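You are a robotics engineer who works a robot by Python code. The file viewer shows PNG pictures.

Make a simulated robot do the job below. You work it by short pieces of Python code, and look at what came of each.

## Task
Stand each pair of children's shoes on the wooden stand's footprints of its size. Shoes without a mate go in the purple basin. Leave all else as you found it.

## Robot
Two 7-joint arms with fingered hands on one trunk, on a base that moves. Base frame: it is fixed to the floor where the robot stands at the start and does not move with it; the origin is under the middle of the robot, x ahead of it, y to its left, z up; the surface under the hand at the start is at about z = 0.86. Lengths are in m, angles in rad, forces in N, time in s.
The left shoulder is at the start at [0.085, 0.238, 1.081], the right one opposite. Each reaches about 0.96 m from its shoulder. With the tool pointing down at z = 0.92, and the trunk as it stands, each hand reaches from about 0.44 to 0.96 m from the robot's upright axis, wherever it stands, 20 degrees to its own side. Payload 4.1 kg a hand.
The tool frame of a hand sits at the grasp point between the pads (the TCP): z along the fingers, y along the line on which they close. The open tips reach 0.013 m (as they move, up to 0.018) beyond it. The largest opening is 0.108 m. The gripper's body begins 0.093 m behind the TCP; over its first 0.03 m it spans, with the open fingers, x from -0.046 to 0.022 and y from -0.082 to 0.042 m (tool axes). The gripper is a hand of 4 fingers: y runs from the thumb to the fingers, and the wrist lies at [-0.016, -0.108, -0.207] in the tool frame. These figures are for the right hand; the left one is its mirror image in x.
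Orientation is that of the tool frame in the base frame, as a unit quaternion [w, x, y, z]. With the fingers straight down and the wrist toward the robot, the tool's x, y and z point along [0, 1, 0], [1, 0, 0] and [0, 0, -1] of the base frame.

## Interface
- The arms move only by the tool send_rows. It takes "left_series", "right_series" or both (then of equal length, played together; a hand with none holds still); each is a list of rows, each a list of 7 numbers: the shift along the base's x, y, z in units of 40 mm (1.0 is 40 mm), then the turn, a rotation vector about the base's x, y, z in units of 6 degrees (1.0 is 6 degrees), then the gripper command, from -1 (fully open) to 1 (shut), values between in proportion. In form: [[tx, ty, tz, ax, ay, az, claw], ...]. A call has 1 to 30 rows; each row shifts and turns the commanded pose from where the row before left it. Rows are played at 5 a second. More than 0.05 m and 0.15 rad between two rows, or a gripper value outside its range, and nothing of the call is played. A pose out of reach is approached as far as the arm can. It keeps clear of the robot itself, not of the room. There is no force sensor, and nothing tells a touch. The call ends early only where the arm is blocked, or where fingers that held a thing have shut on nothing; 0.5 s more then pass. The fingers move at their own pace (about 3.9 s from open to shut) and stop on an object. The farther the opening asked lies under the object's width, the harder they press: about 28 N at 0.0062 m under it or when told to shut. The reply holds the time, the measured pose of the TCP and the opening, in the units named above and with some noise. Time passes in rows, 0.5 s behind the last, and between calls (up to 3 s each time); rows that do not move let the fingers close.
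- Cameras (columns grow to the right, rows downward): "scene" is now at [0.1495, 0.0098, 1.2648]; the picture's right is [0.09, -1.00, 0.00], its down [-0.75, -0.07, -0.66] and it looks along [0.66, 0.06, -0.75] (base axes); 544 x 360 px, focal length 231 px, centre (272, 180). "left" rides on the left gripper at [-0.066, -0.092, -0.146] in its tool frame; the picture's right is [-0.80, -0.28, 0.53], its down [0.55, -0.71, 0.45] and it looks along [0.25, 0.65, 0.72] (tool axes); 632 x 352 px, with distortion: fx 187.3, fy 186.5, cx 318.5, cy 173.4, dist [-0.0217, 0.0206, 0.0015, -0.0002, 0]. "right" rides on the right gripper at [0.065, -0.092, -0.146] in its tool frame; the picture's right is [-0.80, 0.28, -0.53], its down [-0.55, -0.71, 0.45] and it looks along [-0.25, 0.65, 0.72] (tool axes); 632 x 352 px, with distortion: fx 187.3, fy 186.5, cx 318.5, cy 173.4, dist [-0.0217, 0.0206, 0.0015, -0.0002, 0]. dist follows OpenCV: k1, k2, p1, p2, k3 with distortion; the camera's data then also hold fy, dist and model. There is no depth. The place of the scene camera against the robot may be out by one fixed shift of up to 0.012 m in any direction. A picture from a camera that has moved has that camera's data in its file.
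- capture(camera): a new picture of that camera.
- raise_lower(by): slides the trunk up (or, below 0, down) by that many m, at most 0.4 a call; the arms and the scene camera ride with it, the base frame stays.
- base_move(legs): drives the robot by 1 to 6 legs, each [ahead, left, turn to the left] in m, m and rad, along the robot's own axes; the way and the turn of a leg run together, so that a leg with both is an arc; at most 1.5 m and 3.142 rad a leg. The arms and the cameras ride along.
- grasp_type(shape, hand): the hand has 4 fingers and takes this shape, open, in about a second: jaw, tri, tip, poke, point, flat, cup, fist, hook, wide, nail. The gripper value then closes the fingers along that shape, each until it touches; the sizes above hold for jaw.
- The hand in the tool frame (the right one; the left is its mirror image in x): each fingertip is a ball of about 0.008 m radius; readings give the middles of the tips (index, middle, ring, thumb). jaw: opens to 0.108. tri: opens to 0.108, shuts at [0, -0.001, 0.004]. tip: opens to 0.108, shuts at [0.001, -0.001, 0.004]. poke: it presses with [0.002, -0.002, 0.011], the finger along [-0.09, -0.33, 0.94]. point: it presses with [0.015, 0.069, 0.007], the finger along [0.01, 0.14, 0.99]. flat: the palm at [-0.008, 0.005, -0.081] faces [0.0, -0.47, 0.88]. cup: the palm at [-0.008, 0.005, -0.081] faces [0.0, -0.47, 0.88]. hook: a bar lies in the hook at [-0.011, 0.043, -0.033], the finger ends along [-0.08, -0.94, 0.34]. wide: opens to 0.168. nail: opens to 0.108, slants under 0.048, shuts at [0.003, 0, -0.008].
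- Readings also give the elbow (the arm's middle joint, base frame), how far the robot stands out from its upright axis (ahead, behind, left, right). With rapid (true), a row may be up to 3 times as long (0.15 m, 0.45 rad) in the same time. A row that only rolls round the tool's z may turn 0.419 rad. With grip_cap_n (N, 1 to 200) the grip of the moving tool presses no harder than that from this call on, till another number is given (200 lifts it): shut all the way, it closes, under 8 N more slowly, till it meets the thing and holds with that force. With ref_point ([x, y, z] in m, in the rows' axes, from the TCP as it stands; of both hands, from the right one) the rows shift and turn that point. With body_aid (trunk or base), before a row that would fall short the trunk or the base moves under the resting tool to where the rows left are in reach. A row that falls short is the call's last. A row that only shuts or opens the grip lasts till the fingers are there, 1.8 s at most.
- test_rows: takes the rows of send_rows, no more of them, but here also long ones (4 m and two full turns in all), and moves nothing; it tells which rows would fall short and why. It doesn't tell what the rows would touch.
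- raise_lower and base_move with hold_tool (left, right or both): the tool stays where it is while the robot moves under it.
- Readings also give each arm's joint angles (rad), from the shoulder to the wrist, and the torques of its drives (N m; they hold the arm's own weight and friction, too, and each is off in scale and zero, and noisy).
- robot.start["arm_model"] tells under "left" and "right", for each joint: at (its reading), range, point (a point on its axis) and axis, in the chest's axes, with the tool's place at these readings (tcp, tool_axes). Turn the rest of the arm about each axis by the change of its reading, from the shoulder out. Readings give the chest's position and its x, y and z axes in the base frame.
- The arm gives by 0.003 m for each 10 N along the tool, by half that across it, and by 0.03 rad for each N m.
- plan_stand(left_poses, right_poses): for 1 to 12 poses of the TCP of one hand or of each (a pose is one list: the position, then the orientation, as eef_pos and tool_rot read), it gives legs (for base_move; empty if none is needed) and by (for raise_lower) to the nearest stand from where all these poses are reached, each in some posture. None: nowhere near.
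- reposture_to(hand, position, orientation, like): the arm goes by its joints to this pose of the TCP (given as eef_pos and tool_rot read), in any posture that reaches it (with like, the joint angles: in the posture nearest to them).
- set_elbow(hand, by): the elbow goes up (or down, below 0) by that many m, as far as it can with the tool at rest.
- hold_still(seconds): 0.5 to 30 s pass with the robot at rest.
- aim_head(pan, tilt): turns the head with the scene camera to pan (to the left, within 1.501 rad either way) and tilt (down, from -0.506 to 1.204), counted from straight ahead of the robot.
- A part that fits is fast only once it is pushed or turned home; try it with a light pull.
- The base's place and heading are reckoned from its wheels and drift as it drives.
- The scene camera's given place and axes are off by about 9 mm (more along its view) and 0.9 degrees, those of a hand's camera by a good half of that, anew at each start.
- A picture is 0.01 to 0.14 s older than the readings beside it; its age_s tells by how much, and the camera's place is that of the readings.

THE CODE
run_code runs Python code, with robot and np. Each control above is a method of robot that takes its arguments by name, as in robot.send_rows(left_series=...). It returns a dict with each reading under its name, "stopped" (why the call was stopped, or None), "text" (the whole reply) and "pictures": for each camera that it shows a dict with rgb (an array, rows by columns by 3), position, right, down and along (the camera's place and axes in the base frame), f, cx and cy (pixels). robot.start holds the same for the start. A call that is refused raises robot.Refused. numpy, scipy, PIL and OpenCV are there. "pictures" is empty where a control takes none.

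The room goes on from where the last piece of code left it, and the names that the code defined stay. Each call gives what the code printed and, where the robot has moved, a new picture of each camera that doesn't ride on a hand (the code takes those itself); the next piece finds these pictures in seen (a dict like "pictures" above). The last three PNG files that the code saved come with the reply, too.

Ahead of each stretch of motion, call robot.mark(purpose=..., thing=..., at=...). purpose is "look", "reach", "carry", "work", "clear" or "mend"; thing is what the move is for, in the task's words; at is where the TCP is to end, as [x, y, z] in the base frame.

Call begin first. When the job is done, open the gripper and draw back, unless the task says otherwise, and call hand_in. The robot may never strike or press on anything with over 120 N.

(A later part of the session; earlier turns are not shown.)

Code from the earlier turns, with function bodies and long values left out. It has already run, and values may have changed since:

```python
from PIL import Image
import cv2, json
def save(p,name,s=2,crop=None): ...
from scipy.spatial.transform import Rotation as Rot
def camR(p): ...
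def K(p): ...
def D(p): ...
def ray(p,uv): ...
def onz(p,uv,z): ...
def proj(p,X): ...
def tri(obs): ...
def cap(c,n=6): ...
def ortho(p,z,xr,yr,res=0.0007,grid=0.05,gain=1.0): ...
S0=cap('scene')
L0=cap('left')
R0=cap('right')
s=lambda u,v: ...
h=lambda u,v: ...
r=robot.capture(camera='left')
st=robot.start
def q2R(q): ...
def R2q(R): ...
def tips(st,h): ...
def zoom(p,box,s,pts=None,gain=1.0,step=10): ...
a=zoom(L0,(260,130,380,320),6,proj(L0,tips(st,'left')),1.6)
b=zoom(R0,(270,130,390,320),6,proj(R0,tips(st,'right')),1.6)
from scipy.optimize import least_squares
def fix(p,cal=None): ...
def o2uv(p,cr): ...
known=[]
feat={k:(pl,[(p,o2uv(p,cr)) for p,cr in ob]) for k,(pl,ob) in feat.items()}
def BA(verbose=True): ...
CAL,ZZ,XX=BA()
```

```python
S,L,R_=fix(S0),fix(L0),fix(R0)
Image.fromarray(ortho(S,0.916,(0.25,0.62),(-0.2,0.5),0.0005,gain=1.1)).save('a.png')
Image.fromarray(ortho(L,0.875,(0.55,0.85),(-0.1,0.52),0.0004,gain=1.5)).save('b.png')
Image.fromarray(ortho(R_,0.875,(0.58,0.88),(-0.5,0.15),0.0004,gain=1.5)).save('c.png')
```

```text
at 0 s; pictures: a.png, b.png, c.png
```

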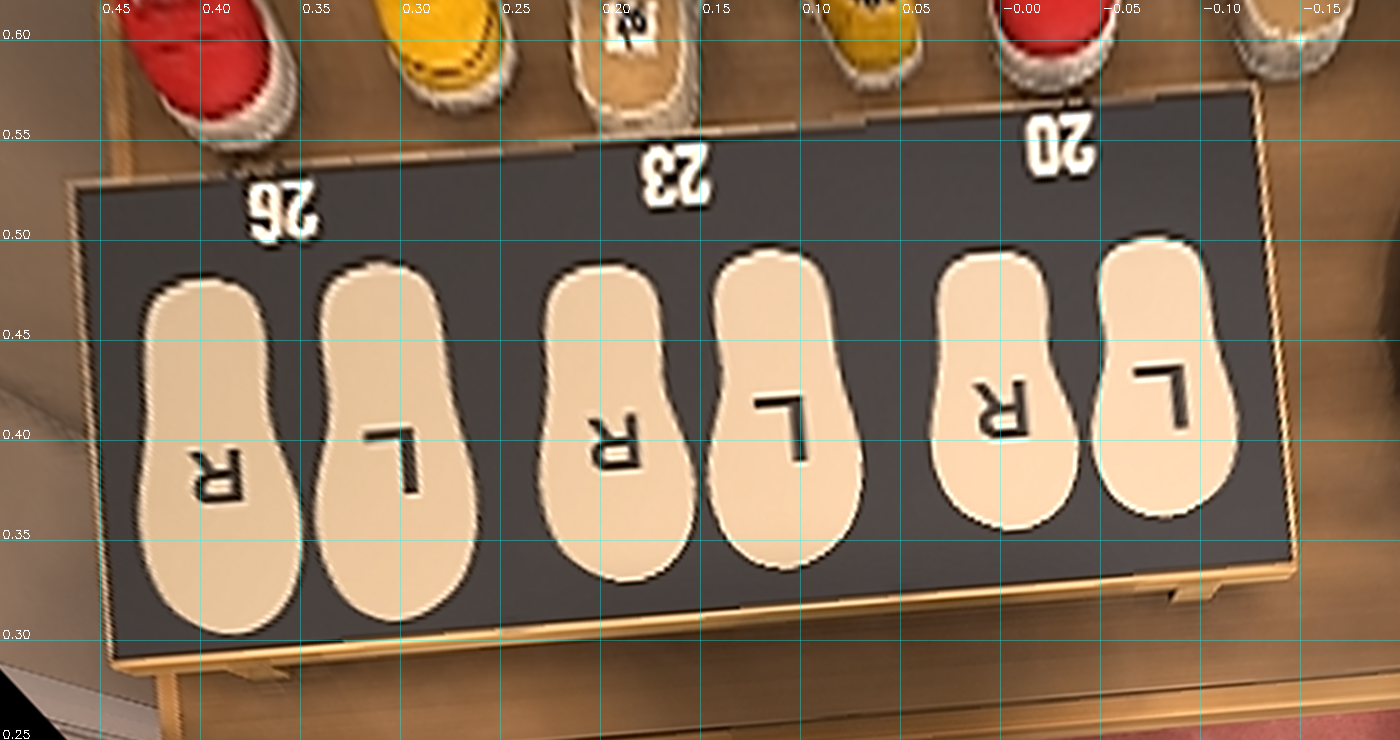

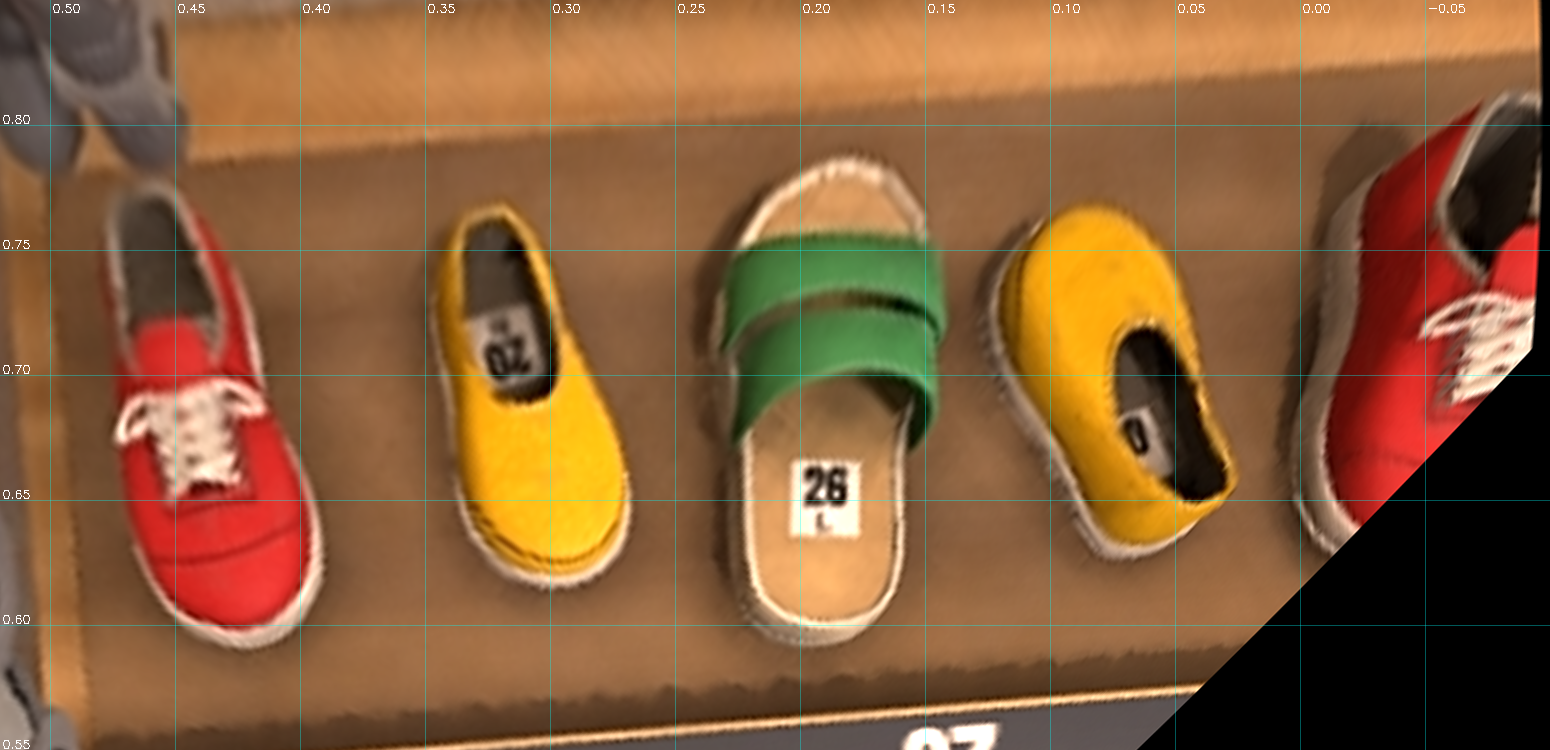

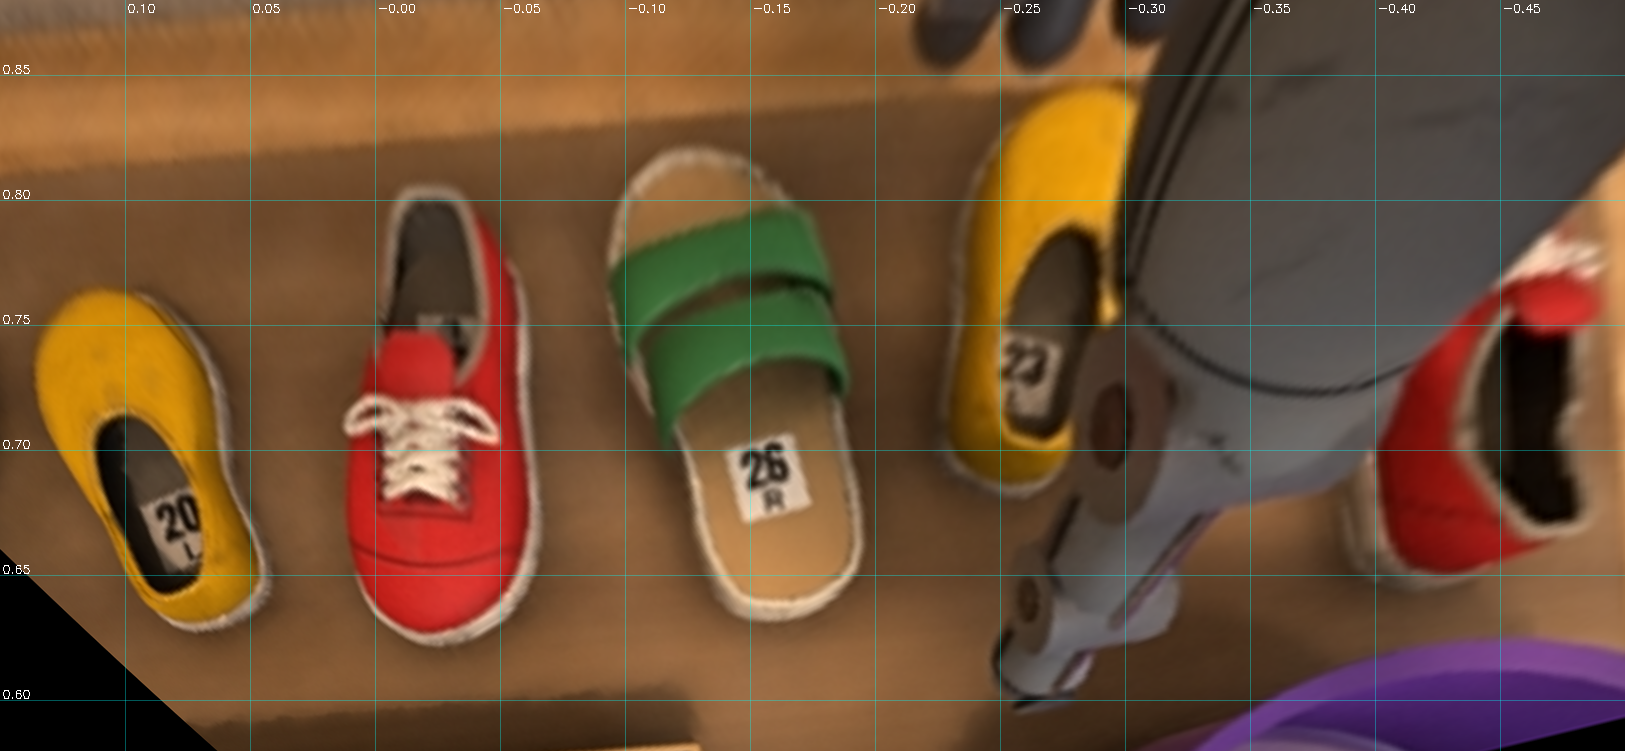

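```python
AM=st['arm_model']; CH0=np.array(st['chest position']); CHR=np.array(st['chest axes']).T
def rodr(a,t):
    Kx=np.array([[0,-a[2],a[1]],[a[2],0,-a[0]],[-a[1],a[0],0]]); return np.eye(3)+np.sin(t)*Kx+(1-np.cos(t))*Kx@Kx
MD={h:dict(at=np.array(AM[h]['at']),pt=np.array(AM[h]['point']),ax=np.array(AM[h]['axis'])/np.linalg.norm(AM[h]['axis'],axis=1)[:,None],rg=np.array(AM[h]['range']),tcp=np.array(AM[h]['tcp']),R=np.array(AM[h]['tool_axes']).T) for h in AM}
def fk(h,q,ch=None,chR=None):
    m=MD[h]; R=(CHR if chR is None else chR).copy(); t=(CH0 if ch is None else ch).copy(); pts=[];axs=[]
    for i in range(7):
        pts.append(R@m['pt'][i]+t); axs.append(R@m['ax'][i])
        Ri=rodr(m['ax'][i],q[i]-m['at'][i]); t=t+R@(m['pt'][i]-Ri@m['pt'][i]); R=R@Ri
    return R@m['tcp']+t,R@m['R'],np.array(pts),np.array(axs)
def ik(h,p,R,q0,ch=None,it=60,chR=None):
    m=MD[h]; q=np.array(q0,float); mid=m['rg'].mean(1); hw=(m['rg'][:,1]-m['rg'][:,0])/2
    for k in range(it):
        x,Rx,pts,axs=fk(h,q,ch,chR); e=np.r_[p-x,.3*Rot.from_matrix(R@Rx.T).as_rotvec()]
        J=np.vstack([np.cross(axs,x-pts).T,.3*axs.T]); Ji=J.T@np.linalg.inv(J@J.T+1e-4*np.eye(6))
        u=(q-mid)/hw; dq=Ji@e+(np.eye(7)-Ji@J)@(-u**5*.5)*(k<it-8)
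        n=np.abs(dq).max(); q=np.clip(q+dq*min(1,.3/max(n,1e-9)),m['rg'][:,0],m['rg'][:,1])
    x,Rx,pts,axs=fk(h,q,ch,chR); e=np.r_[p-x,.3*Rot.from_matrix(R@Rx.T).as_rotvec()]
    return q,np.linalg.norm(e),np.min(hw-np.abs(q-mid)),pts[3]
RD=np.array([[0,1,0],[1,0,0],[0,0,-1.]]).T
def Rt(yaw,tx=0,ty=0): return Rot.from_euler('z',yaw,degrees=True).as_matrix()@RD@Rot.from_euler('yx',[ty,tx],degrees=True).as_matrix()
for h in ['left','right']: print(fk(h,st[h+'_joint angles'])[0],st[h+'_eef_pos'])
print('floor-left wall',onz(S,np.array([[215/3,880/3],[100/3,1079/3]]),0))
print('table far',onz(S,np.array([[437/3,296/3],[1500/3,274/3]]),0.86),'near',onz(S,np.array([[45/3,862/3],[1600/3,858/3]]),0.86))
def yawrange(h,p,dz):
    ch=CH0+[0,0,dz]; y0=-45 if h=='left' else 45
    q0,e,mg,_=ik(h,np.array(p),Rt(y0),st[h+'_joint angles'],ch); out=[]
    for sg in [-1,1]:
        q=q0;y=y0
        while abs(y)<330:
            q2,e,mg,el=ik(h,np.array(p),Rt(y+sg*10),q,ch,25)
            if e>.002: break
            q=q2;y+=sg*10
        out.append(y)
    return out
for dz in [0,.15,.3]:
  for nm,p in [('gL',(.68,.19,.885)),('tL26',(.42,.305,.94)),('yL',(.69,.08,.885)),('tL20',(.44,-.08,.94)),('gR',(.7,-.15,.885)),('tR26',(.41,.39,.94))]:
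    print(dz,nm,yawrange('left',p,dz),yawrange('right',p,dz))
```

```text
[0.53807188 0.39932888 1.08316326] [0.5434, 0.3995, 1.0801]
[ 0.64409819 -0.18168898  1.03923843] [0.6494, -0.1808, 1.0361]
floor-left wall [[0.40191265 1.11431238 0.        ]
 [0.12950815 1.10541543 0.        ]]
table far [[ 0.8462944   0.52838526  0.86      ]
 [ 0.95126657 -0.67494079  0.86      ]] near [[ 0.23251522  0.47722601  0.86      ]
 [ 0.30307695 -0.3858718   0.86      ]]
0 gL [-175, 125] [-55, 115]
0 tL26 [-185, -45] [-75, 195]
0 yL [-155, 125] [-95, 135]
0 tL20 [-275, 95] [45, 45]
0 gR [-115, 65] [-125, 155]
0 tR26 [-235, -35] [-25, 145]
0.15 gL [-215, 115] [-45, 105]
0.15 tL26 [-255, -45] [-45, 185]
0.15 yL [-145, 125] [-85, 125]
0.15 tL20 [-285, 35] [45, 45]
0.15 gR [-105, 55] [-125, 145]
0.15 tR26 [-255, -25] [5, 135]
0.3 gL [-125, 125] [-15, 75]
0.3 tL26 [-295, 115] [-15, 155]
0.3 yL [-115, 95] [-55, 95]
0.3 tL20 [-295, 45] [-75, 325]
0.3 gR [-75, 25] [-105, 105]
0.3 tR26 [-265, 125] [35, 115]
at 0 s; pictures: none, as the robot has not moved
```

```python
CUR={h:(np.array(st[h+'_eef_pos']),q2R(st[h+'_tool_rot'])) for h in ['left','right']}
def torows(start,poses):
    p,R=start; rows=[]
    for p2,R2,g in poses:
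        p2=np.asarray(p2,float)
        rows.append([float(v) for v in np.r_[(p2-p)/.04,np.degrees(Rot.from_matrix(R2@R.T).as_rotvec())/6,g]]); p,R=p2,R2
    return rows
def test(h,poses,pr=True):
    try: r=robot.test_rows(**{h+'_series':torows(CUR[h],[(w[0],w[1],-1) for w in poses])})
    except robot.Refused as e: print('REF',e); return
    if pr: print(r['text'])
    return r
r=test('right',[((.7,-.15,1.0),Rt(-80)),((.7,-.15,.885),Rt(-80)),((.7,-.15,1.0),Rt(-80)),((.6,.1,1.02),Rt(10)),((.42,.39,1.0),Rt(95)),((.42,.39,.94),Rt(95))])
print(r.keys())
r=test('right',[((.69,.08,1.0),Rt(-70)),((.69,.08,.885),Rt(-70)),((.69,.08,1.0),Rt(-70)),((.6,0,1.02),Rt(10)),((.44,-.08,1.0),Rt(95)),((.44,-.08,.94),Rt(95))])
r=test('left',[((.68,.19,1.0),Rt(86)),((.68,.19,.885),Rt(86)),((.68,.19,1.0),Rt(86)),((.6,.25,1.02),Rt(0)),((.42,.305,1.0),Rt(-85)),((.42,.305,.94),Rt(-85))])
r=test('left',[((.69,.44,1.0),Rt(-80)),((.69,.44,.885),Rt(-80)),((.69,.44,1.0),Rt(-80)),((.43,.19,1.0),Rt(-85)),((.43,.19,.94),Rt(-85))])
r=test('left',[((.69,.31,1.0),Rt(-80)),((.69,.31,.885),Rt(-80)),((.69,.31,1.0),Rt(-80)),((.44,.0,1.0),Rt(-85)),((.44,.0,.94),Rt(-85))])
r=test('right',[((.72,-.03,1.0),Rt(90)),((.72,-.03,.885),Rt(90)),((.72,-.03,1.0),Rt(90)),((.44,.11,1.0),Rt(95)),((.44,.11,.94),Rt(95))])
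```

```text
every row is in reach
right fingertips at the last pose, as now bent (base frame): [[0.404, 0.449, 0.937], [0.423, 0.452, 0.937], [0.441, 0.453, 0.941], [0.431, 0.329, 0.939]]
dict_keys(['stopped', 'text', 'every row is in reach', 'right fingertips at the last pose, as now bent (base frame)', 'pictures'])
every row is in reach
right fingertips at the last pose, as now bent (base frame): [[0.424, -0.021, 0.937], [0.443, -0.018, 0.937], [0.461, -0.017, 0.941], [0.451, -0.141, 0.939]]
every row is in reach
left fingertips at the last pose, as now bent (base frame): [[0.415, 0.243, 0.937], [0.434, 0.244, 0.937], [0.452, 0.245, 0.941], [0.42, 0.366, 0.938]]
every row is in reach
left fingertips at the last pose, as now bent (base frame): [[0.425, 0.128, 0.937], [0.444, 0.129, 0.937], [0.462, 0.13, 0.941], [0.43, 0.251, 0.938]]
every row is in reach
left fingertips at the last pose, as now bent (base frame): [[0.435, -0.062, 0.937], [0.454, -0.061, 0.937], [0.472, -0.06, 0.941], [0.44, 0.061, 0.938]]
every row is in reach
right fingertips at the last pose, as now bent (base frame): [[0.424, 0.169, 0.937], [0.443, 0.172, 0.937], [0.461, 0.173, 0.941], [0.451, 0.049, 0.939]]
at 0 s; pictures: scene
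```

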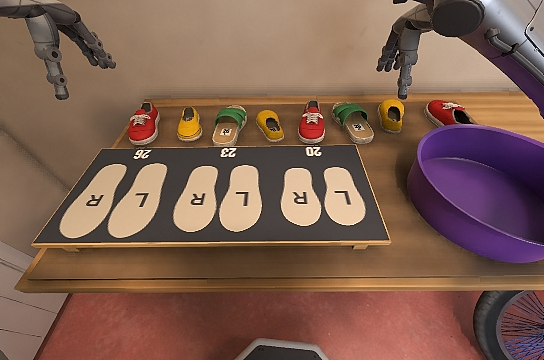

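```python
ZS,ZM=0.916,0.8615
res=.0005; im=ortho(S,ZS,(0.25,0.62),(-0.2,0.5),res,grid=0)
g=im.astype(float).mean(2); from scipy import ndimage as ndi
lab,n=ndi.label(ndi.binary_fill_holes((g>128)&(im[...,2]>105)))
HS=np.degrees(np.arctan2(*(XX['NL']-XX['FL'])[[1,0]]))%360; print('heading',HS)
def R2(a): a=np.radians(a); return np.array([[np.cos(a),-np.sin(a)],[np.sin(a),np.cos(a)]])
FP={};OUT={}
lab,n=ndi.label((g>128)&(im[...,2]>105))
for nm,cr in dict(R26=(210,380),L26=(385,360),R23=(605,350),L23=(775,330),R20=(992,320),L20=(1155,300)).items():
    m=ndi.binary_fill_holes(lab==lab[cr[1],cr[0]]); c=max(cv2.findContours(m.astype(np.uint8),0,1)[0],key=len)[:,0].astype(float)
    c=ndi.gaussian_filter1d(c,6,axis=0,mode='wrap')
    xy=np.c_[.62-c[:,1]*res,.5-c[:,0]*res]; loc=xy@R2(HS); mid=(loc.max(0)+loc.min(0))/2
    FP[nm]=R2(HS)@mid; OUT[nm]=(loc-mid)[::6]; o=loc-mid
    print(nm,FP[nm].round(4),np.ptp(loc,axis=0).round(4),[(x,o[np.abs(o[:,0]-x)<.001,1].min().round(4).item(),o[np.abs(o[:,0]-x)<.001,1].max().round(4).item()) for x in (-.05,-.03,-.015,0,.015,.03)])
rimS=[s(1252,450),s(1275,400),s(1330,378),s(1420,372),s(1520,388),s(1620,422),s(1262,510),s(1320,590),s(1400,650),s(1500,705),s(1600,735)]
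rimR=[h_ for h_ in [np.array([u/2.5-.3,v/2.5-.3]) for u,v in [(750,878),(800,825),(850,797),(900,788),(960,800),(1010,835),(1040,875)]]]
def f(x): return np.r_[np.linalg.norm(onz(S,np.array(rimS),x[3])[:,:2]-x[:2],axis=1)-x[2],np.linalg.norm(onz(R_,np.array(rimR),x[3])[:,:2]-x[:2],axis=1)-x[2]]
o=least_squares(f,[.48,-.38,.16,.98]);print(o.x,o.fun.round(4)); BAS=o.x
print('basin bottom',onz(S,np.array([s(1275,485),s(1370,472),s(1450,490),s(1520,535)]),.866), onz(S,np.array([s(1222,550),s(1290,670),s(1450,765),s(1560,787)]),.862))
```

```text
heading 184.80895322552448
R26 [0.3917 0.3928] [0.1769 0.08  ] [(-0.05, -0.0305, 0.0297), (-0.03, -0.0314, 0.0282), (-0.015, -0.0331, 0.0291), (0, -0.0357, 0.033), (0.015, -0.0385, 0.0372), (0.03, -0.04, 0.0397)]
L26 [0.3992 0.3053] [0.1779 0.0802] [(-0.05, -0.0294, 0.0305), (-0.03, -0.0282, 0.0317), (-0.015, -0.029, 0.0333), (0, -0.0329, 0.0361), (0.015, -0.037, 0.0391), (0.03, -0.0395, 0.0401)]
R23 [0.4083 0.194 ] [0.1576 0.0769] [(-0.05, -0.0291, 0.0278), (-0.03, -0.0298, 0.0272), (-0.015, -0.0315, 0.0274), (0, -0.0344, 0.0315), (0.015, -0.0372, 0.0359), (0.03, -0.0383, 0.0383)]
L23 [0.4158 0.1102] [0.1592 0.0768] [(-0.05, -0.0283, 0.0288), (-0.03, -0.0275, 0.0294), (-0.015, -0.0277, 0.0313), (0, -0.0316, 0.0342), (0.015, -0.0359, 0.0373), (0.03, -0.0383, 0.0383)]
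R20 [ 4.245e-01 -1.000e-04] [0.1384 0.073 ] [(-0.05, -0.027, 0.0262), (-0.03, -0.0281, 0.0258), (-0.015, -0.0299, 0.0256), (0, -0.0328, 0.0298), (0.015, -0.0359, 0.0345), (0.03, -0.0364, 0.0365)]
L20 [ 0.4319 -0.0799] [0.1392 0.0727] [(-0.05, -0.0264, 0.0263), (-0.03, -0.0266, 0.0281), (-0.015, -0.0263, 0.0294), (0, -0.0301, 0.0325), (0.015, -0.0346, 0.0356), (0.03, -0.0363, 0.0359)]
[ 0.45867543 -0.35713925  0.1458801   0.96333071] [-0.0021  0.001  -0.0012 -0.0007  0.0008  0.0012 -0.0005  0.0017  0.0005
  0.0012 -0.0022 -0.0007  0.0011  0.001   0.0002  0.0004  0.0004 -0.0022]
basin bottom [[ 0.58337352 -0.30597354  0.866     ]
 [ 0.60385051 -0.38762303  0.866     ]
 [ 0.58624966 -0.44108451  0.866     ]
 [ 0.53984356 -0.46838166  0.866     ]] [[ 0.51341691 -0.24616319  0.862     ]
 [ 0.4106113  -0.25984099  0.862     ]
 [ 0.35115899 -0.33026345  0.862     ]
 [ 0.34217742 -0.38600703  0.862     ]]
at 0 s; pictures: none, as the robot has not moved
```

```python
SH={'R23':[.671,.437,192],'R20':[.682,.310,196],'L26':[.681,.194,-2],'L20':[.697,.084,23],'L23':[.701,-.030,180],'R26':[.7195,-.1445,11],'Y':[.760,-.262,-12],'X':[.735,-.42,5]}
SHAPE={k:k for k in FP};SHAPE.update(Y='L23',X='R26')
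def outline(nm,pose,z,inset=0):
    o=OUT[SHAPE[nm]]; o=o*(1-np.array([0.001,inset])/o.max(0))
    return np.c_[o@R2(pose[2]).T+pose[:2],np.full(len(o),z)]
def tile(p,nm,z,pose=None,half=(.11,.065),res=.0004,gain=1.5,inset=.003,pts=None):
    pose=SH[nm] if pose is None else pose
    xr=(pose[0]-half[0],pose[0]+half[0]);yr=(pose[1]-half[1],pose[1]+half[1])
    im=ortho(p,z,xr,yr,res,grid=0,gain=gain)[:int(2*half[0]/res)-1,:int(2*half[1]/res)-1].copy()
    f=lambda X:(int(round((yr[1]-X[1])/res)),int(round((xr[1]-X[0])/res)))
    for X in outline(nm,pose,z,inset)[::2]: cv2.circle(im,f(X),1,(0,255,255),-1)
    for t in np.arange(-.09,.091,.01): cv2.circle(im,f(R2(pose[2])@[t,0]+pose[:2]),1,(0,0,255),-1)
    if pts is not None:
        for X in pts: cv2.circle(im,f(X),int(.008/res),(0,255,0),1)
    cv2.putText(im,nm+' '+p['name'],(4,14),0,.5,(255,255,255)); return im
def grid(ts,n,name):
    while len(ts)%n: ts.append(np.zeros_like(ts[0]))
    Image.fromarray(np.vstack([np.hstack(ts[i:i+n]) for i in range(0,len(ts),n)])).save(name)
grid([tile(p,nm,.888 if '26' in nm else .872,gain=1.5 if p is L else 1.1) for p in (L,S) for nm in ['R23','R20','L26','L20']],4,'a.png')
grid([tile(p,nm,.888 if '26' in nm else .872,gain=1.5 if p is R_ else 1.1) for p in (R_,S) for nm in ['L20','L23','R26','Y','X']],5,'b.png')
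```

```text
at 0 s; pictures: a.png, b.png
```

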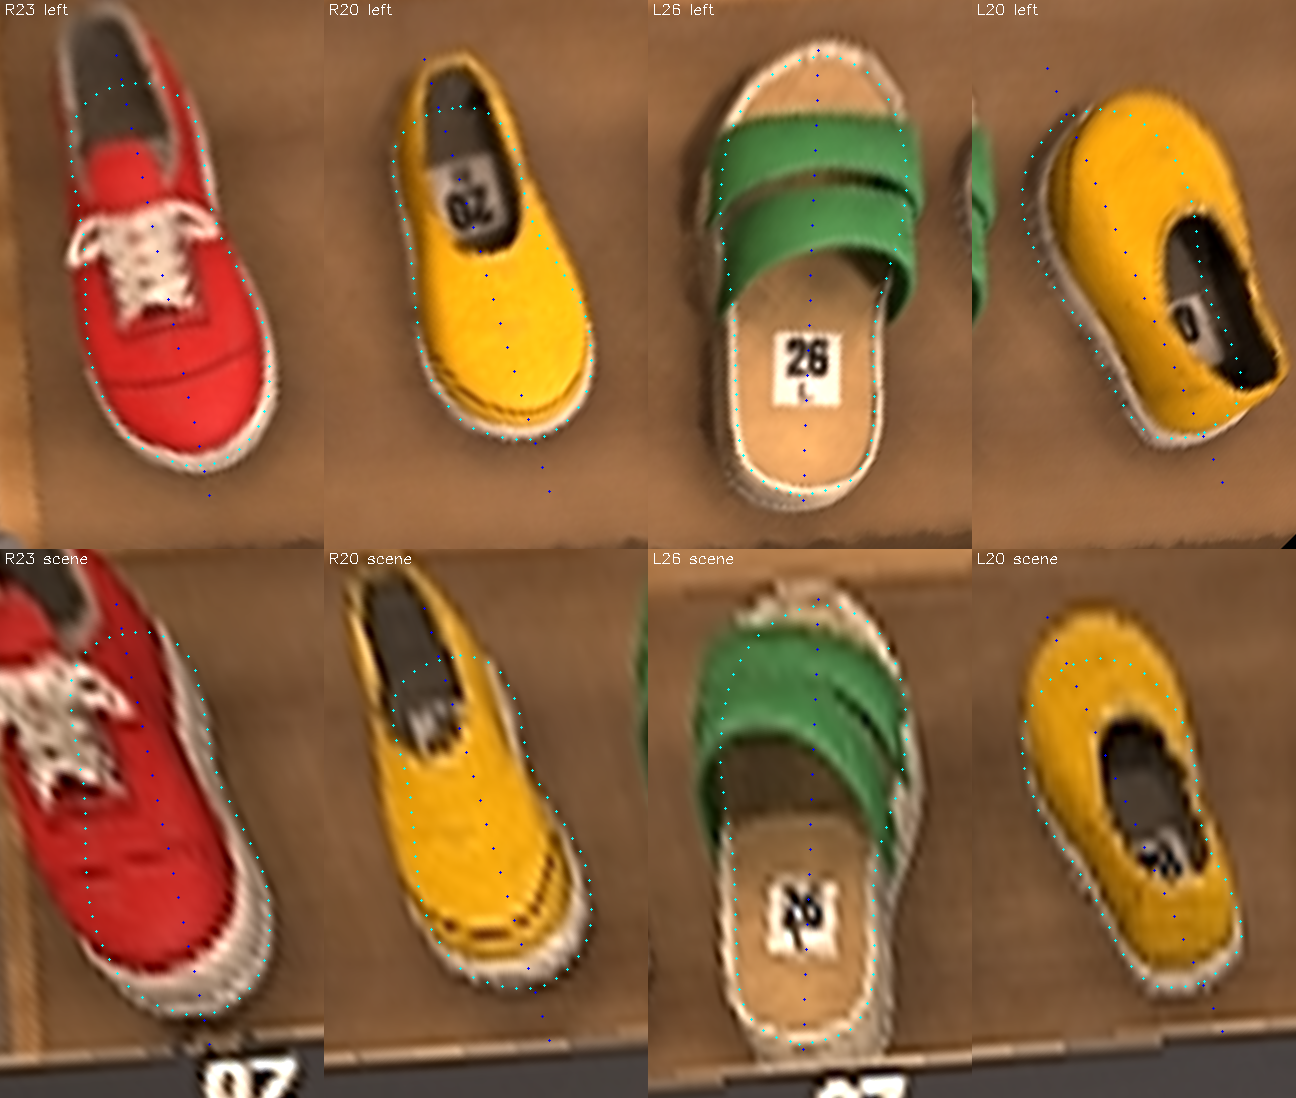

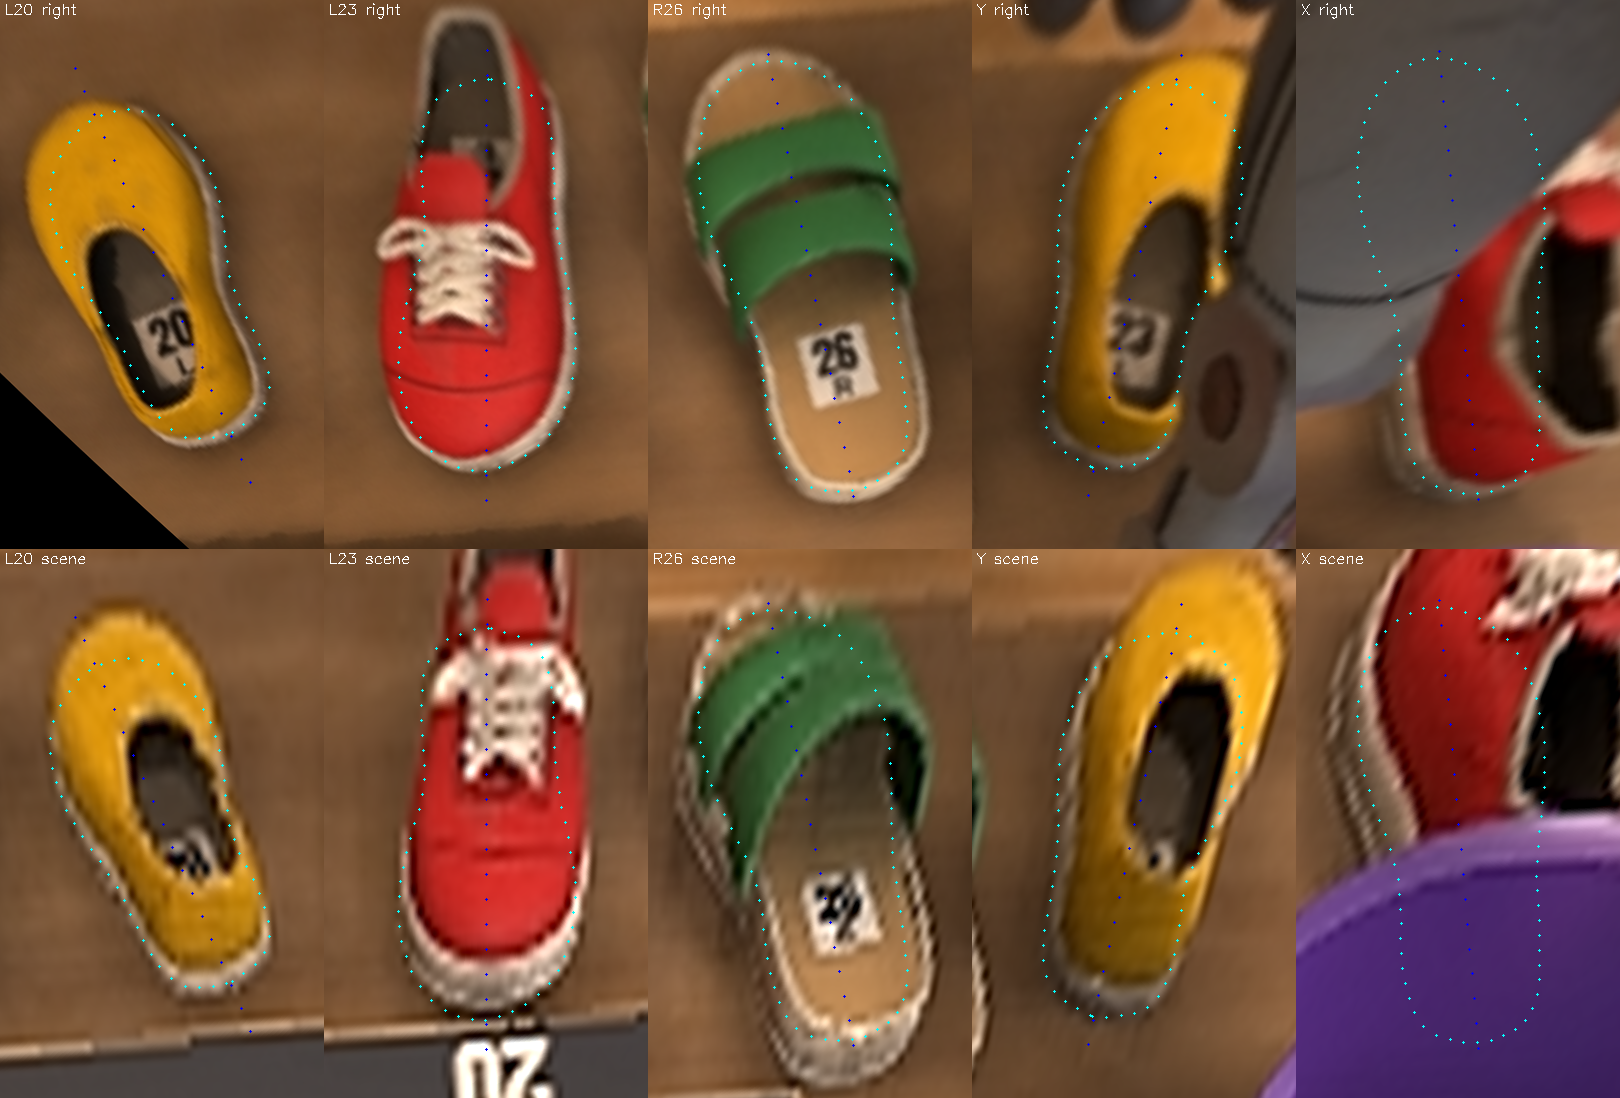

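```python
LAST=dict(st); GR={'left':-1.,'right':-1.}; YAW={'left':0.,'right':0.}
def gw(w): return float(np.clip(1-2*w/.108,-1,1))
def upd(r):
    LAST.update({k:v for k,v in r.items() if k!='pictures'})
    for h in CUR:
        if h+'_eef_pos' in r: CUR[h]=(np.array(r[h+'_eef_pos']),q2R(r[h+'_tool_rot']))
def yawof(R): return np.degrees(np.arctan2(R[1,1],R[0,1]))
def show(h):
    r=LAST; R=CUR[h][1]
    print('t',r['time_s'],'stopped',r['stopped'],h,CUR[h][0],'yaw %.1f'%yawof(R),'z',R[:,2].round(3),'w',r[h+'_grip_width'],'elbow',r[h+'_elbow'],'q',r[h+'_joint angles'],'base',r['robot x, y, heading'],'chest',r['chest position'])
def path(h,wps,v=.04,w=.14,blend=.05,acc=2.5):
    # wps: (x,y,z,yaw); rounded corners, eased speed
    p0,R0_=CUR[h]; y0=yawof(R0_); y0+=360*round((YAW[h]-y0)/360)
    W=np.array([np.r_[p0,y0]]+[np.array(x,float) for x in wps]); pts=[W[0]]
    for i in range(1,len(W)-1):
        a,b,c=W[i-1:i+2]; fa=min(.6 if i==1 else .5,blend/max(np.linalg.norm((a-b)[:3]),1e-6)); fc=min(.6 if i==len(W)-2 else .5,blend/max(np.linalg.norm((c-b)[:3]),1e-6))
        A=b+(a-b)*fa;C=b+(c-b)*fc
        pts+=list(np.linspace(pts[-1],A,20)[1:]); pts+=[(1-t)**2*A+2*t*(1-t)*b+t*t*C for t in np.linspace(0,1,20)[1:]]
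    pts+=list(np.linspace(pts[-1],W[-1],20)[1:]); pts=np.array(pts); d=np.diff(pts,axis=0)
    sarc=np.r_[0,np.cumsum(np.maximum(np.linalg.norm(d[:,:3],axis=1)/v,np.abs(np.radians(d[:,3]))/w)+1e-9)]
    n=1
    while True:
        k=np.arange(n); sp=np.minimum(1,np.minimum(k+1,n-k)/(acc+.5))
        if sp.sum()>=sarc[-1]: break
        n+=1
    ss=np.cumsum(sp)/sp.sum()*sarc[-1]; Q=np.stack([np.interp(ss,sarc,pts[:,j]) for j in range(4)],1)
    return Q
def go(h,wps,g=None,gspan=(0,1),tilt=None,dry=False,cap_=None,**kw):
    Q=path(h,wps,**kw); n=len(Q); g=GR[h] if g is None else g
    f=np.clip(((np.arange(n)+1)/n-gspan[0])/(gspan[1]-gspan[0]),0,1); gs=GR[h]+(g-GR[h])*f
    R0_=CUR[h][1]; e0=Rot.from_matrix(Rt(yawof(R0_)).T@R0_).as_rotvec(); e1=np.zeros(3) if tilt is None else np.radians(tilt)
    rows=torows(CUR[h],[(q[:3],Rt(q[3])@Rot.from_rotvec(e0+(e1-e0)*(i+1)/n).as_matrix(),gs[i]) for i,q in enumerate(Q)])
    if dry: print(n,'rows:',robot.test_rows(**{h+'_series':rows[:30]})['text'].split('\n')[0]); return
    for i in range(0,n,30):
        r=robot.send_rows(**{h+'_series':rows[i:i+30]},**({'grip_cap_n':cap_} if cap_ else {})); upd(r)
        if r['stopped']: print(r['text']); break
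    GR[h]=g; YAW[h]=Q[-1,3]; print(n,'rows');show(h); return r
def grip(h,g,cap_=None,n=1):
    r=robot.send_rows(**{h+'_series':[[0,0,0,0,0,0,g]]*n},**({'grip_cap_n':cap_} if cap_ else {})); upd(r); GR[h]=g; show(h); print(r[h+'_fingertips']); return r
def shot(c,n=4):
    p=cap(c,n); p['name']=c; return p
def gpos(nm,dx,dy=0): return np.array(SH[nm][:2])+R2(SH[nm][2])@[dx,dy]
gp=gpos('R20',-.015)
robot.mark(purpose='reach',thing='yellow shoe, size 20, right',at=[float(gp[0]),float(gp[1]),.885])
r=go('left',[(gp[0],gp[1]+.005,1.01,-74)],g=gw(.078))
print(r['text'])
L1=shot('left'); save(L1,'a.png',2.5)
Image.fromarray(ortho(fix(L1),0.88,(0.55,0.85),(-0.1,0.52),0.0004,gain=1.7)).save('b.png')
```

```text
12 rows
t 3.6 stopped None left [0.6923 0.321  1.0122] yaw -73.9 z [-0.002 -0.002 -1.   ] w 0.0783 elbow [0.381, 0.4826, 1.0488] q [1.117, 0.951, -0.335, 1.417, 1.7, -1.737, -0.614] base [0.0046, -0.0021, 0.0] chest [0.0052, 0.0005, 1.0763]
time_s: 3.6
left_eef_pos: [0.6923, 0.321, 1.0122]
left_tool_rot: [0.001, 0.99, 0.14, -0.001]
left_grip_width: 0.0783
left_shape: jaw
left_fingertips: [[-0.008, 0.0463, 0.004], [0.0102, 0.0474, 0.0039], [0.0262, 0.0478, 0.0008], [0.0048, -0.0456, 0.0036]]
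left_joint angles: [1.117, 0.951, -0.335, 1.417, 1.7, -1.737, -0.614]
left_joint torques: [19.48, 8.77, 6.71, 2.17, -0.07, 0.65, 0.02]
left_elbow: [0.381, 0.4826, 1.0488]
right_eef_pos: [0.6493, -0.1813, 1.036]
right_tool_rot: [0.0, 0.707, 0.707, -0.001]
right_grip_width: 0.1078
right_shape: jaw
right_fingertips: [[0.0088, 0.0602, 0.0049], [-0.0096, 0.062, 0.004], [-0.0279, 0.0625, 0.0], [-0.0067, -0.0608, 0.0014]]
right_joint angles: [1.176, 0.853, -0.595, 2.065, 0.998, -1.885, 1.115]
right_joint torques: [21.66, 7.13, 5.97, -1.31, -1.85, 0.31, 0.03]
right_elbow: [0.4106, -0.4452, 1.0446]
left joints allow a turn about the tool's z of: [0.873, -4.014]
trunk travel left (down, up): [-0.582, 0.358]
robot x, y, heading: [0.0046, -0.0021, 0.0]
stands out: [0.751, 0.289, 0.565, 0.524]
chest position: [0.0052, 0.0005, 1.0763]
chest axes: [[1.0, 0.0, -0.0047], [0.0, 1.0, -0.0005], [0.0047, 0.0005, 1.0]]
head pan, tilt: [0.091, 0.843]
at 4 s; pictures: scene, a.png, b.png
```

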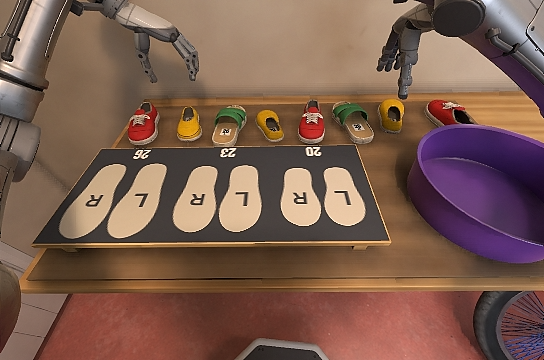

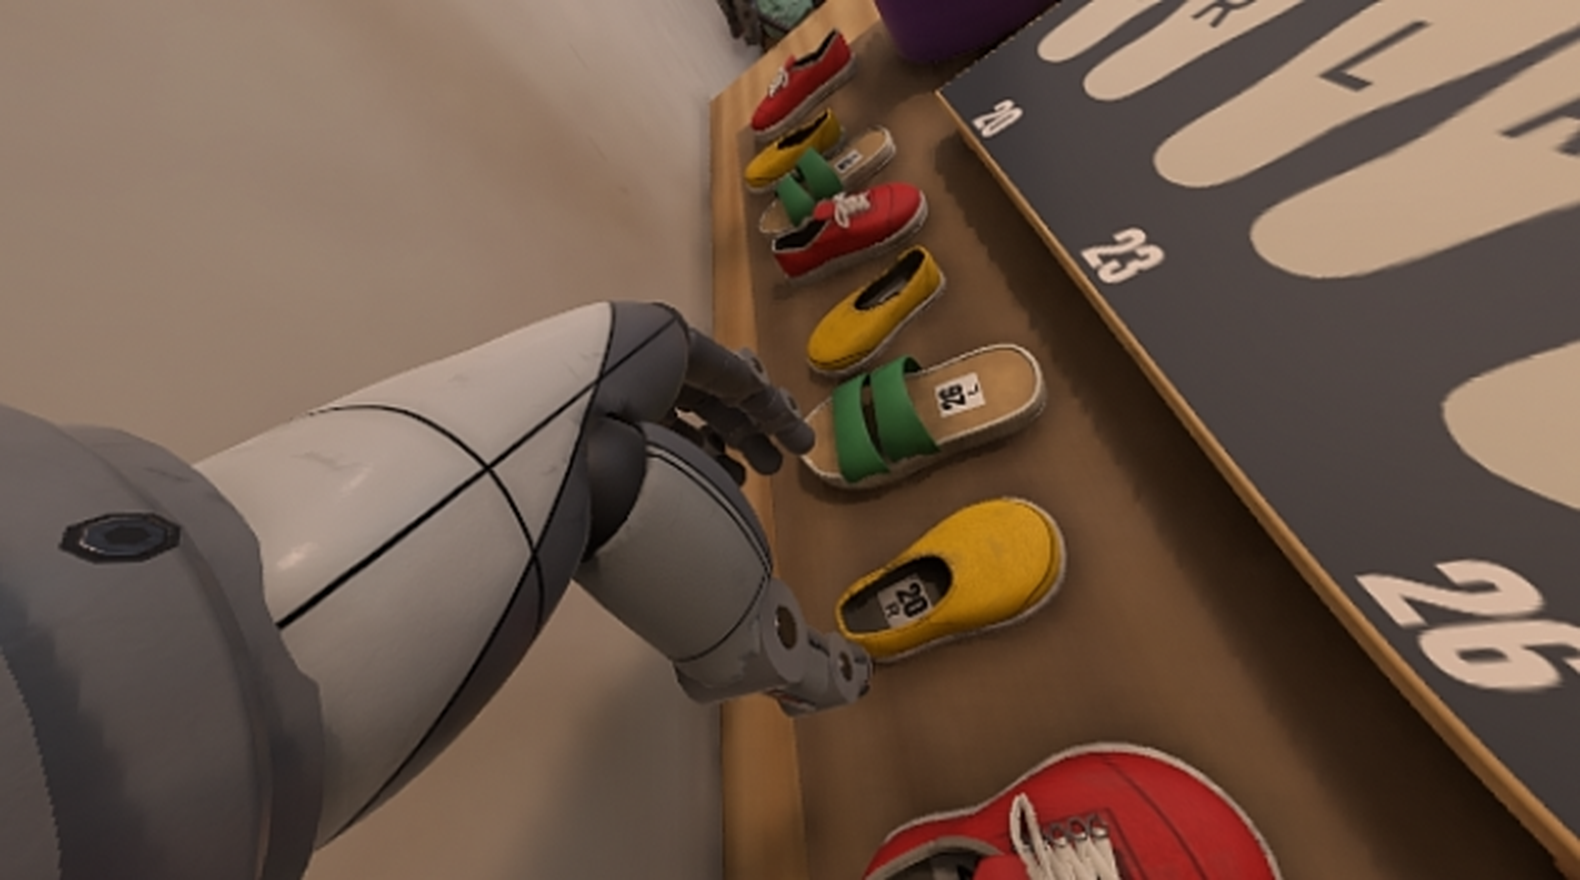

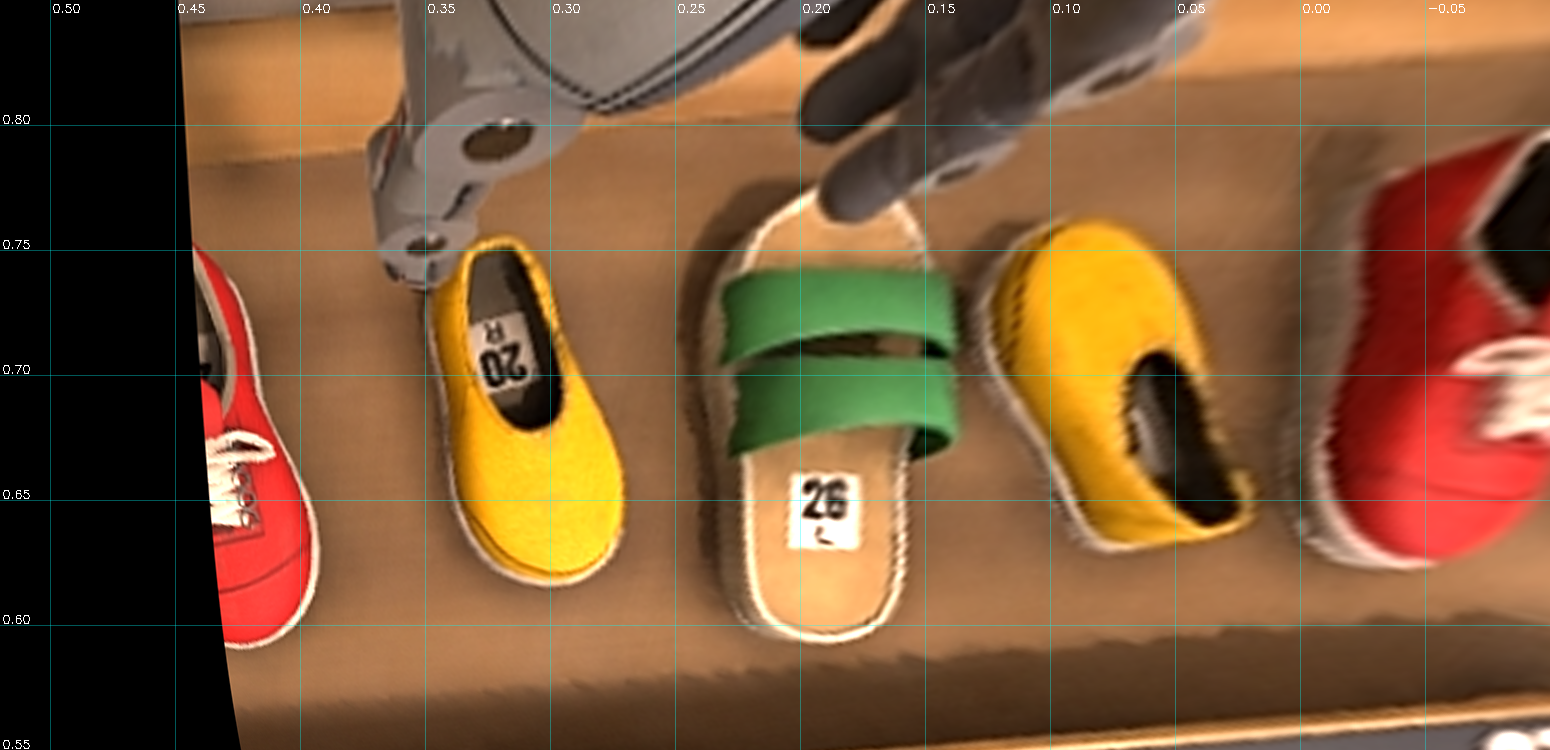

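```python
hh=lambda u,v:np.array([u/2.5-.3,v/2.5-.3])
def oo(p,cr,z,x1,y1,res): return proj(fix(p),np.array([x1-cr[1]*res,y1-cr[0]*res,z]))
feat['FR'][1].append((L1,hh(935,93)));feat['23'][1].append((L1,hh(1122,257)));feat['20'][1].append((L1,hh(997,118)))
feat['lab26L'][1].append((L1,oo(L1,(823,511),.88,.85,.52,.0004)));feat['lab26R'][1].append((L1,hh(848,162)))
feat['lab20R']=(None,[(L1,oo(L1,(504,368),.88,.85,.52,.0004)),(L0,oo(L0,(507,357),.875,.85,.52,.0004))])
feat['m7']=('mat',[(L1,oo(L1,(200,165),.88,.85,.52,.0004))]);feat['m8']=('mat',[(L1,oo(L1,(1500,57),.88,.85,.52,.0004))])
feat['m5b']=feat['m5'];feat['m5']=feat['m7']
CAL2,ZZ2,XX2=BA()
Lf=fix(L1)
grid([tile(Lf,nm,.888 if '26' in nm else .872,gain=1.6,inset=.005 if '20' in nm else .002) for nm in ['R23','R20','L26','L20']],4,'a.png')
print('opening front',tri([(Lf,oo(L1,(536,431),.88,.85,.52,.0004)),(L,oo(L0,(527,402),.875,.85,.52,.0004)),(S,oo(S0,(436-324,756-549),.872,.682+.11,.31+.065,.0004))]))
Image.fromarray(zoom(L1,(280,0,440,280),5,gain=1.6)).save('b.png')
```

```text
cost 10.218698955269494 {'stand': np.float64(0.9147906687325276), 'insole': np.float64(0.888818009498896), 'mat': np.float64(0.8616619927273447)}
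scene [-9.6 -2.6 -0.3] [-0.34 -0.85  1.02]
left [-5.1 -1.3  4.8] [-0.2  -0.33 -0.09]
right [0.1 1.4 2.6] [ 0.   -0.01 -0.23]
FL [0.5297 0.4656 0.9149] [[0.2, 0.2], [0.5, 0.5]]
26 [0.5168 0.3595 0.9148] [[0.1, -0.3], [0.0, 0.6]]
23 [0.534  0.1618 0.9147] [[0.0, 0.1], [-0.4, -0.2], [0.2, -1.0]]
20 [ 0.5497 -0.0303  0.9148] [[-0.1, -0.1], [0.2, 0.2], [0.6, 0.5]]
FR [ 0.5804 -0.1291  0.9147] [[-0.0, -0.2], [-0.0, -0.5], [0.5, -0.2]]
hR26 [0.4827 0.3985 0.9148] [[0.1, -0.0], [-0.1, 0.1]]
hL26 [0.4893 0.3108 0.9149] [[0.3, 0.1], [-0.4, 0.4]]
hR23 [0.4889 0.1986 0.9148] [[-0.0, 0.2], [-0.1, -0.2]]
lab26L [0.6438 0.1965 0.8888] [[0.1, -0.2], [-0.5, 0.0], [0.5, -0.4]]
lab26R [ 0.6842 -0.1566  0.8888] [[0.0, 0.0], [0.2, -0.1], [0.5, 0.4]]
lab20L [0.6726 0.0684 0.8799] [[-0.3, -0.4], [-0.1, 0.3]]
NL [0.2883 0.445  0.9147] [[-0.2, -0.4]]
NR [ 0.339  -0.1496  0.9148] [[0.2, 0.1]]
e1 [0.5627 0.078  0.9148] [[-0.2, -0.5]]
e2 [0.5678 0.0188 0.9148] [[-0.0, 0.2]]
e3 [0.4328 0.4574 0.9148] [[0.0, -0.0]]
e4 [ 0.5201 -0.1342  0.9148] [[-0.1, -0.1]]
m1 [0.7961 0.4412 0.8617] [[0.6, 0.8]]
m2 [ 0.8432 -0.1007  0.8617] [[0.0, 0.0]]
m3 [0.8113 0.2666 0.8617] [[0.0, -0.0]]
m4 [ 0.8546 -0.2308  0.8617] [[-0.0, 0.0]]
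m5 [0.7959 0.4425 0.8616] [[-0.3, 0.0]]
m6 [ 0.8564 -0.2522  0.8617] [[-0.0, -0.0]]
lab20R [0.7027 0.3178 0.8809] [[-0.1, -0.1], [-0.1, 0.2]]
m7 [0.7953 0.4424 0.8617] [[0.0, -0.0]]
m8 [ 0.8401 -0.1086  0.8617] [[0.0, -0.0]]
m5b [0.7991 0.4559 0.8617] [[0.0, 0.0]]
[[-0.4, 0.4], [-0.8, -0.3], [-0.2, -0.1], [0.8, 0.3], [-0.2, 0.8], [-0.4, -0.0], [0.2, 0.2], [-0.8, 0.1], [0.1, 0.4], [-0.4, -0.6], [-0.4, -0.3], [2.1, 1.7], [-0.5, 0.6], [0.3, -0.4], [0.1, -0.0], [0.9, -2.3]]
opening front (array([0.6739, 0.3108, 0.8973]), [array([-0.2,  0.1]), array([0.2, 0.1]), array([-0.1, -0.1])])
at 4 s; pictures: a.png, b.png
```

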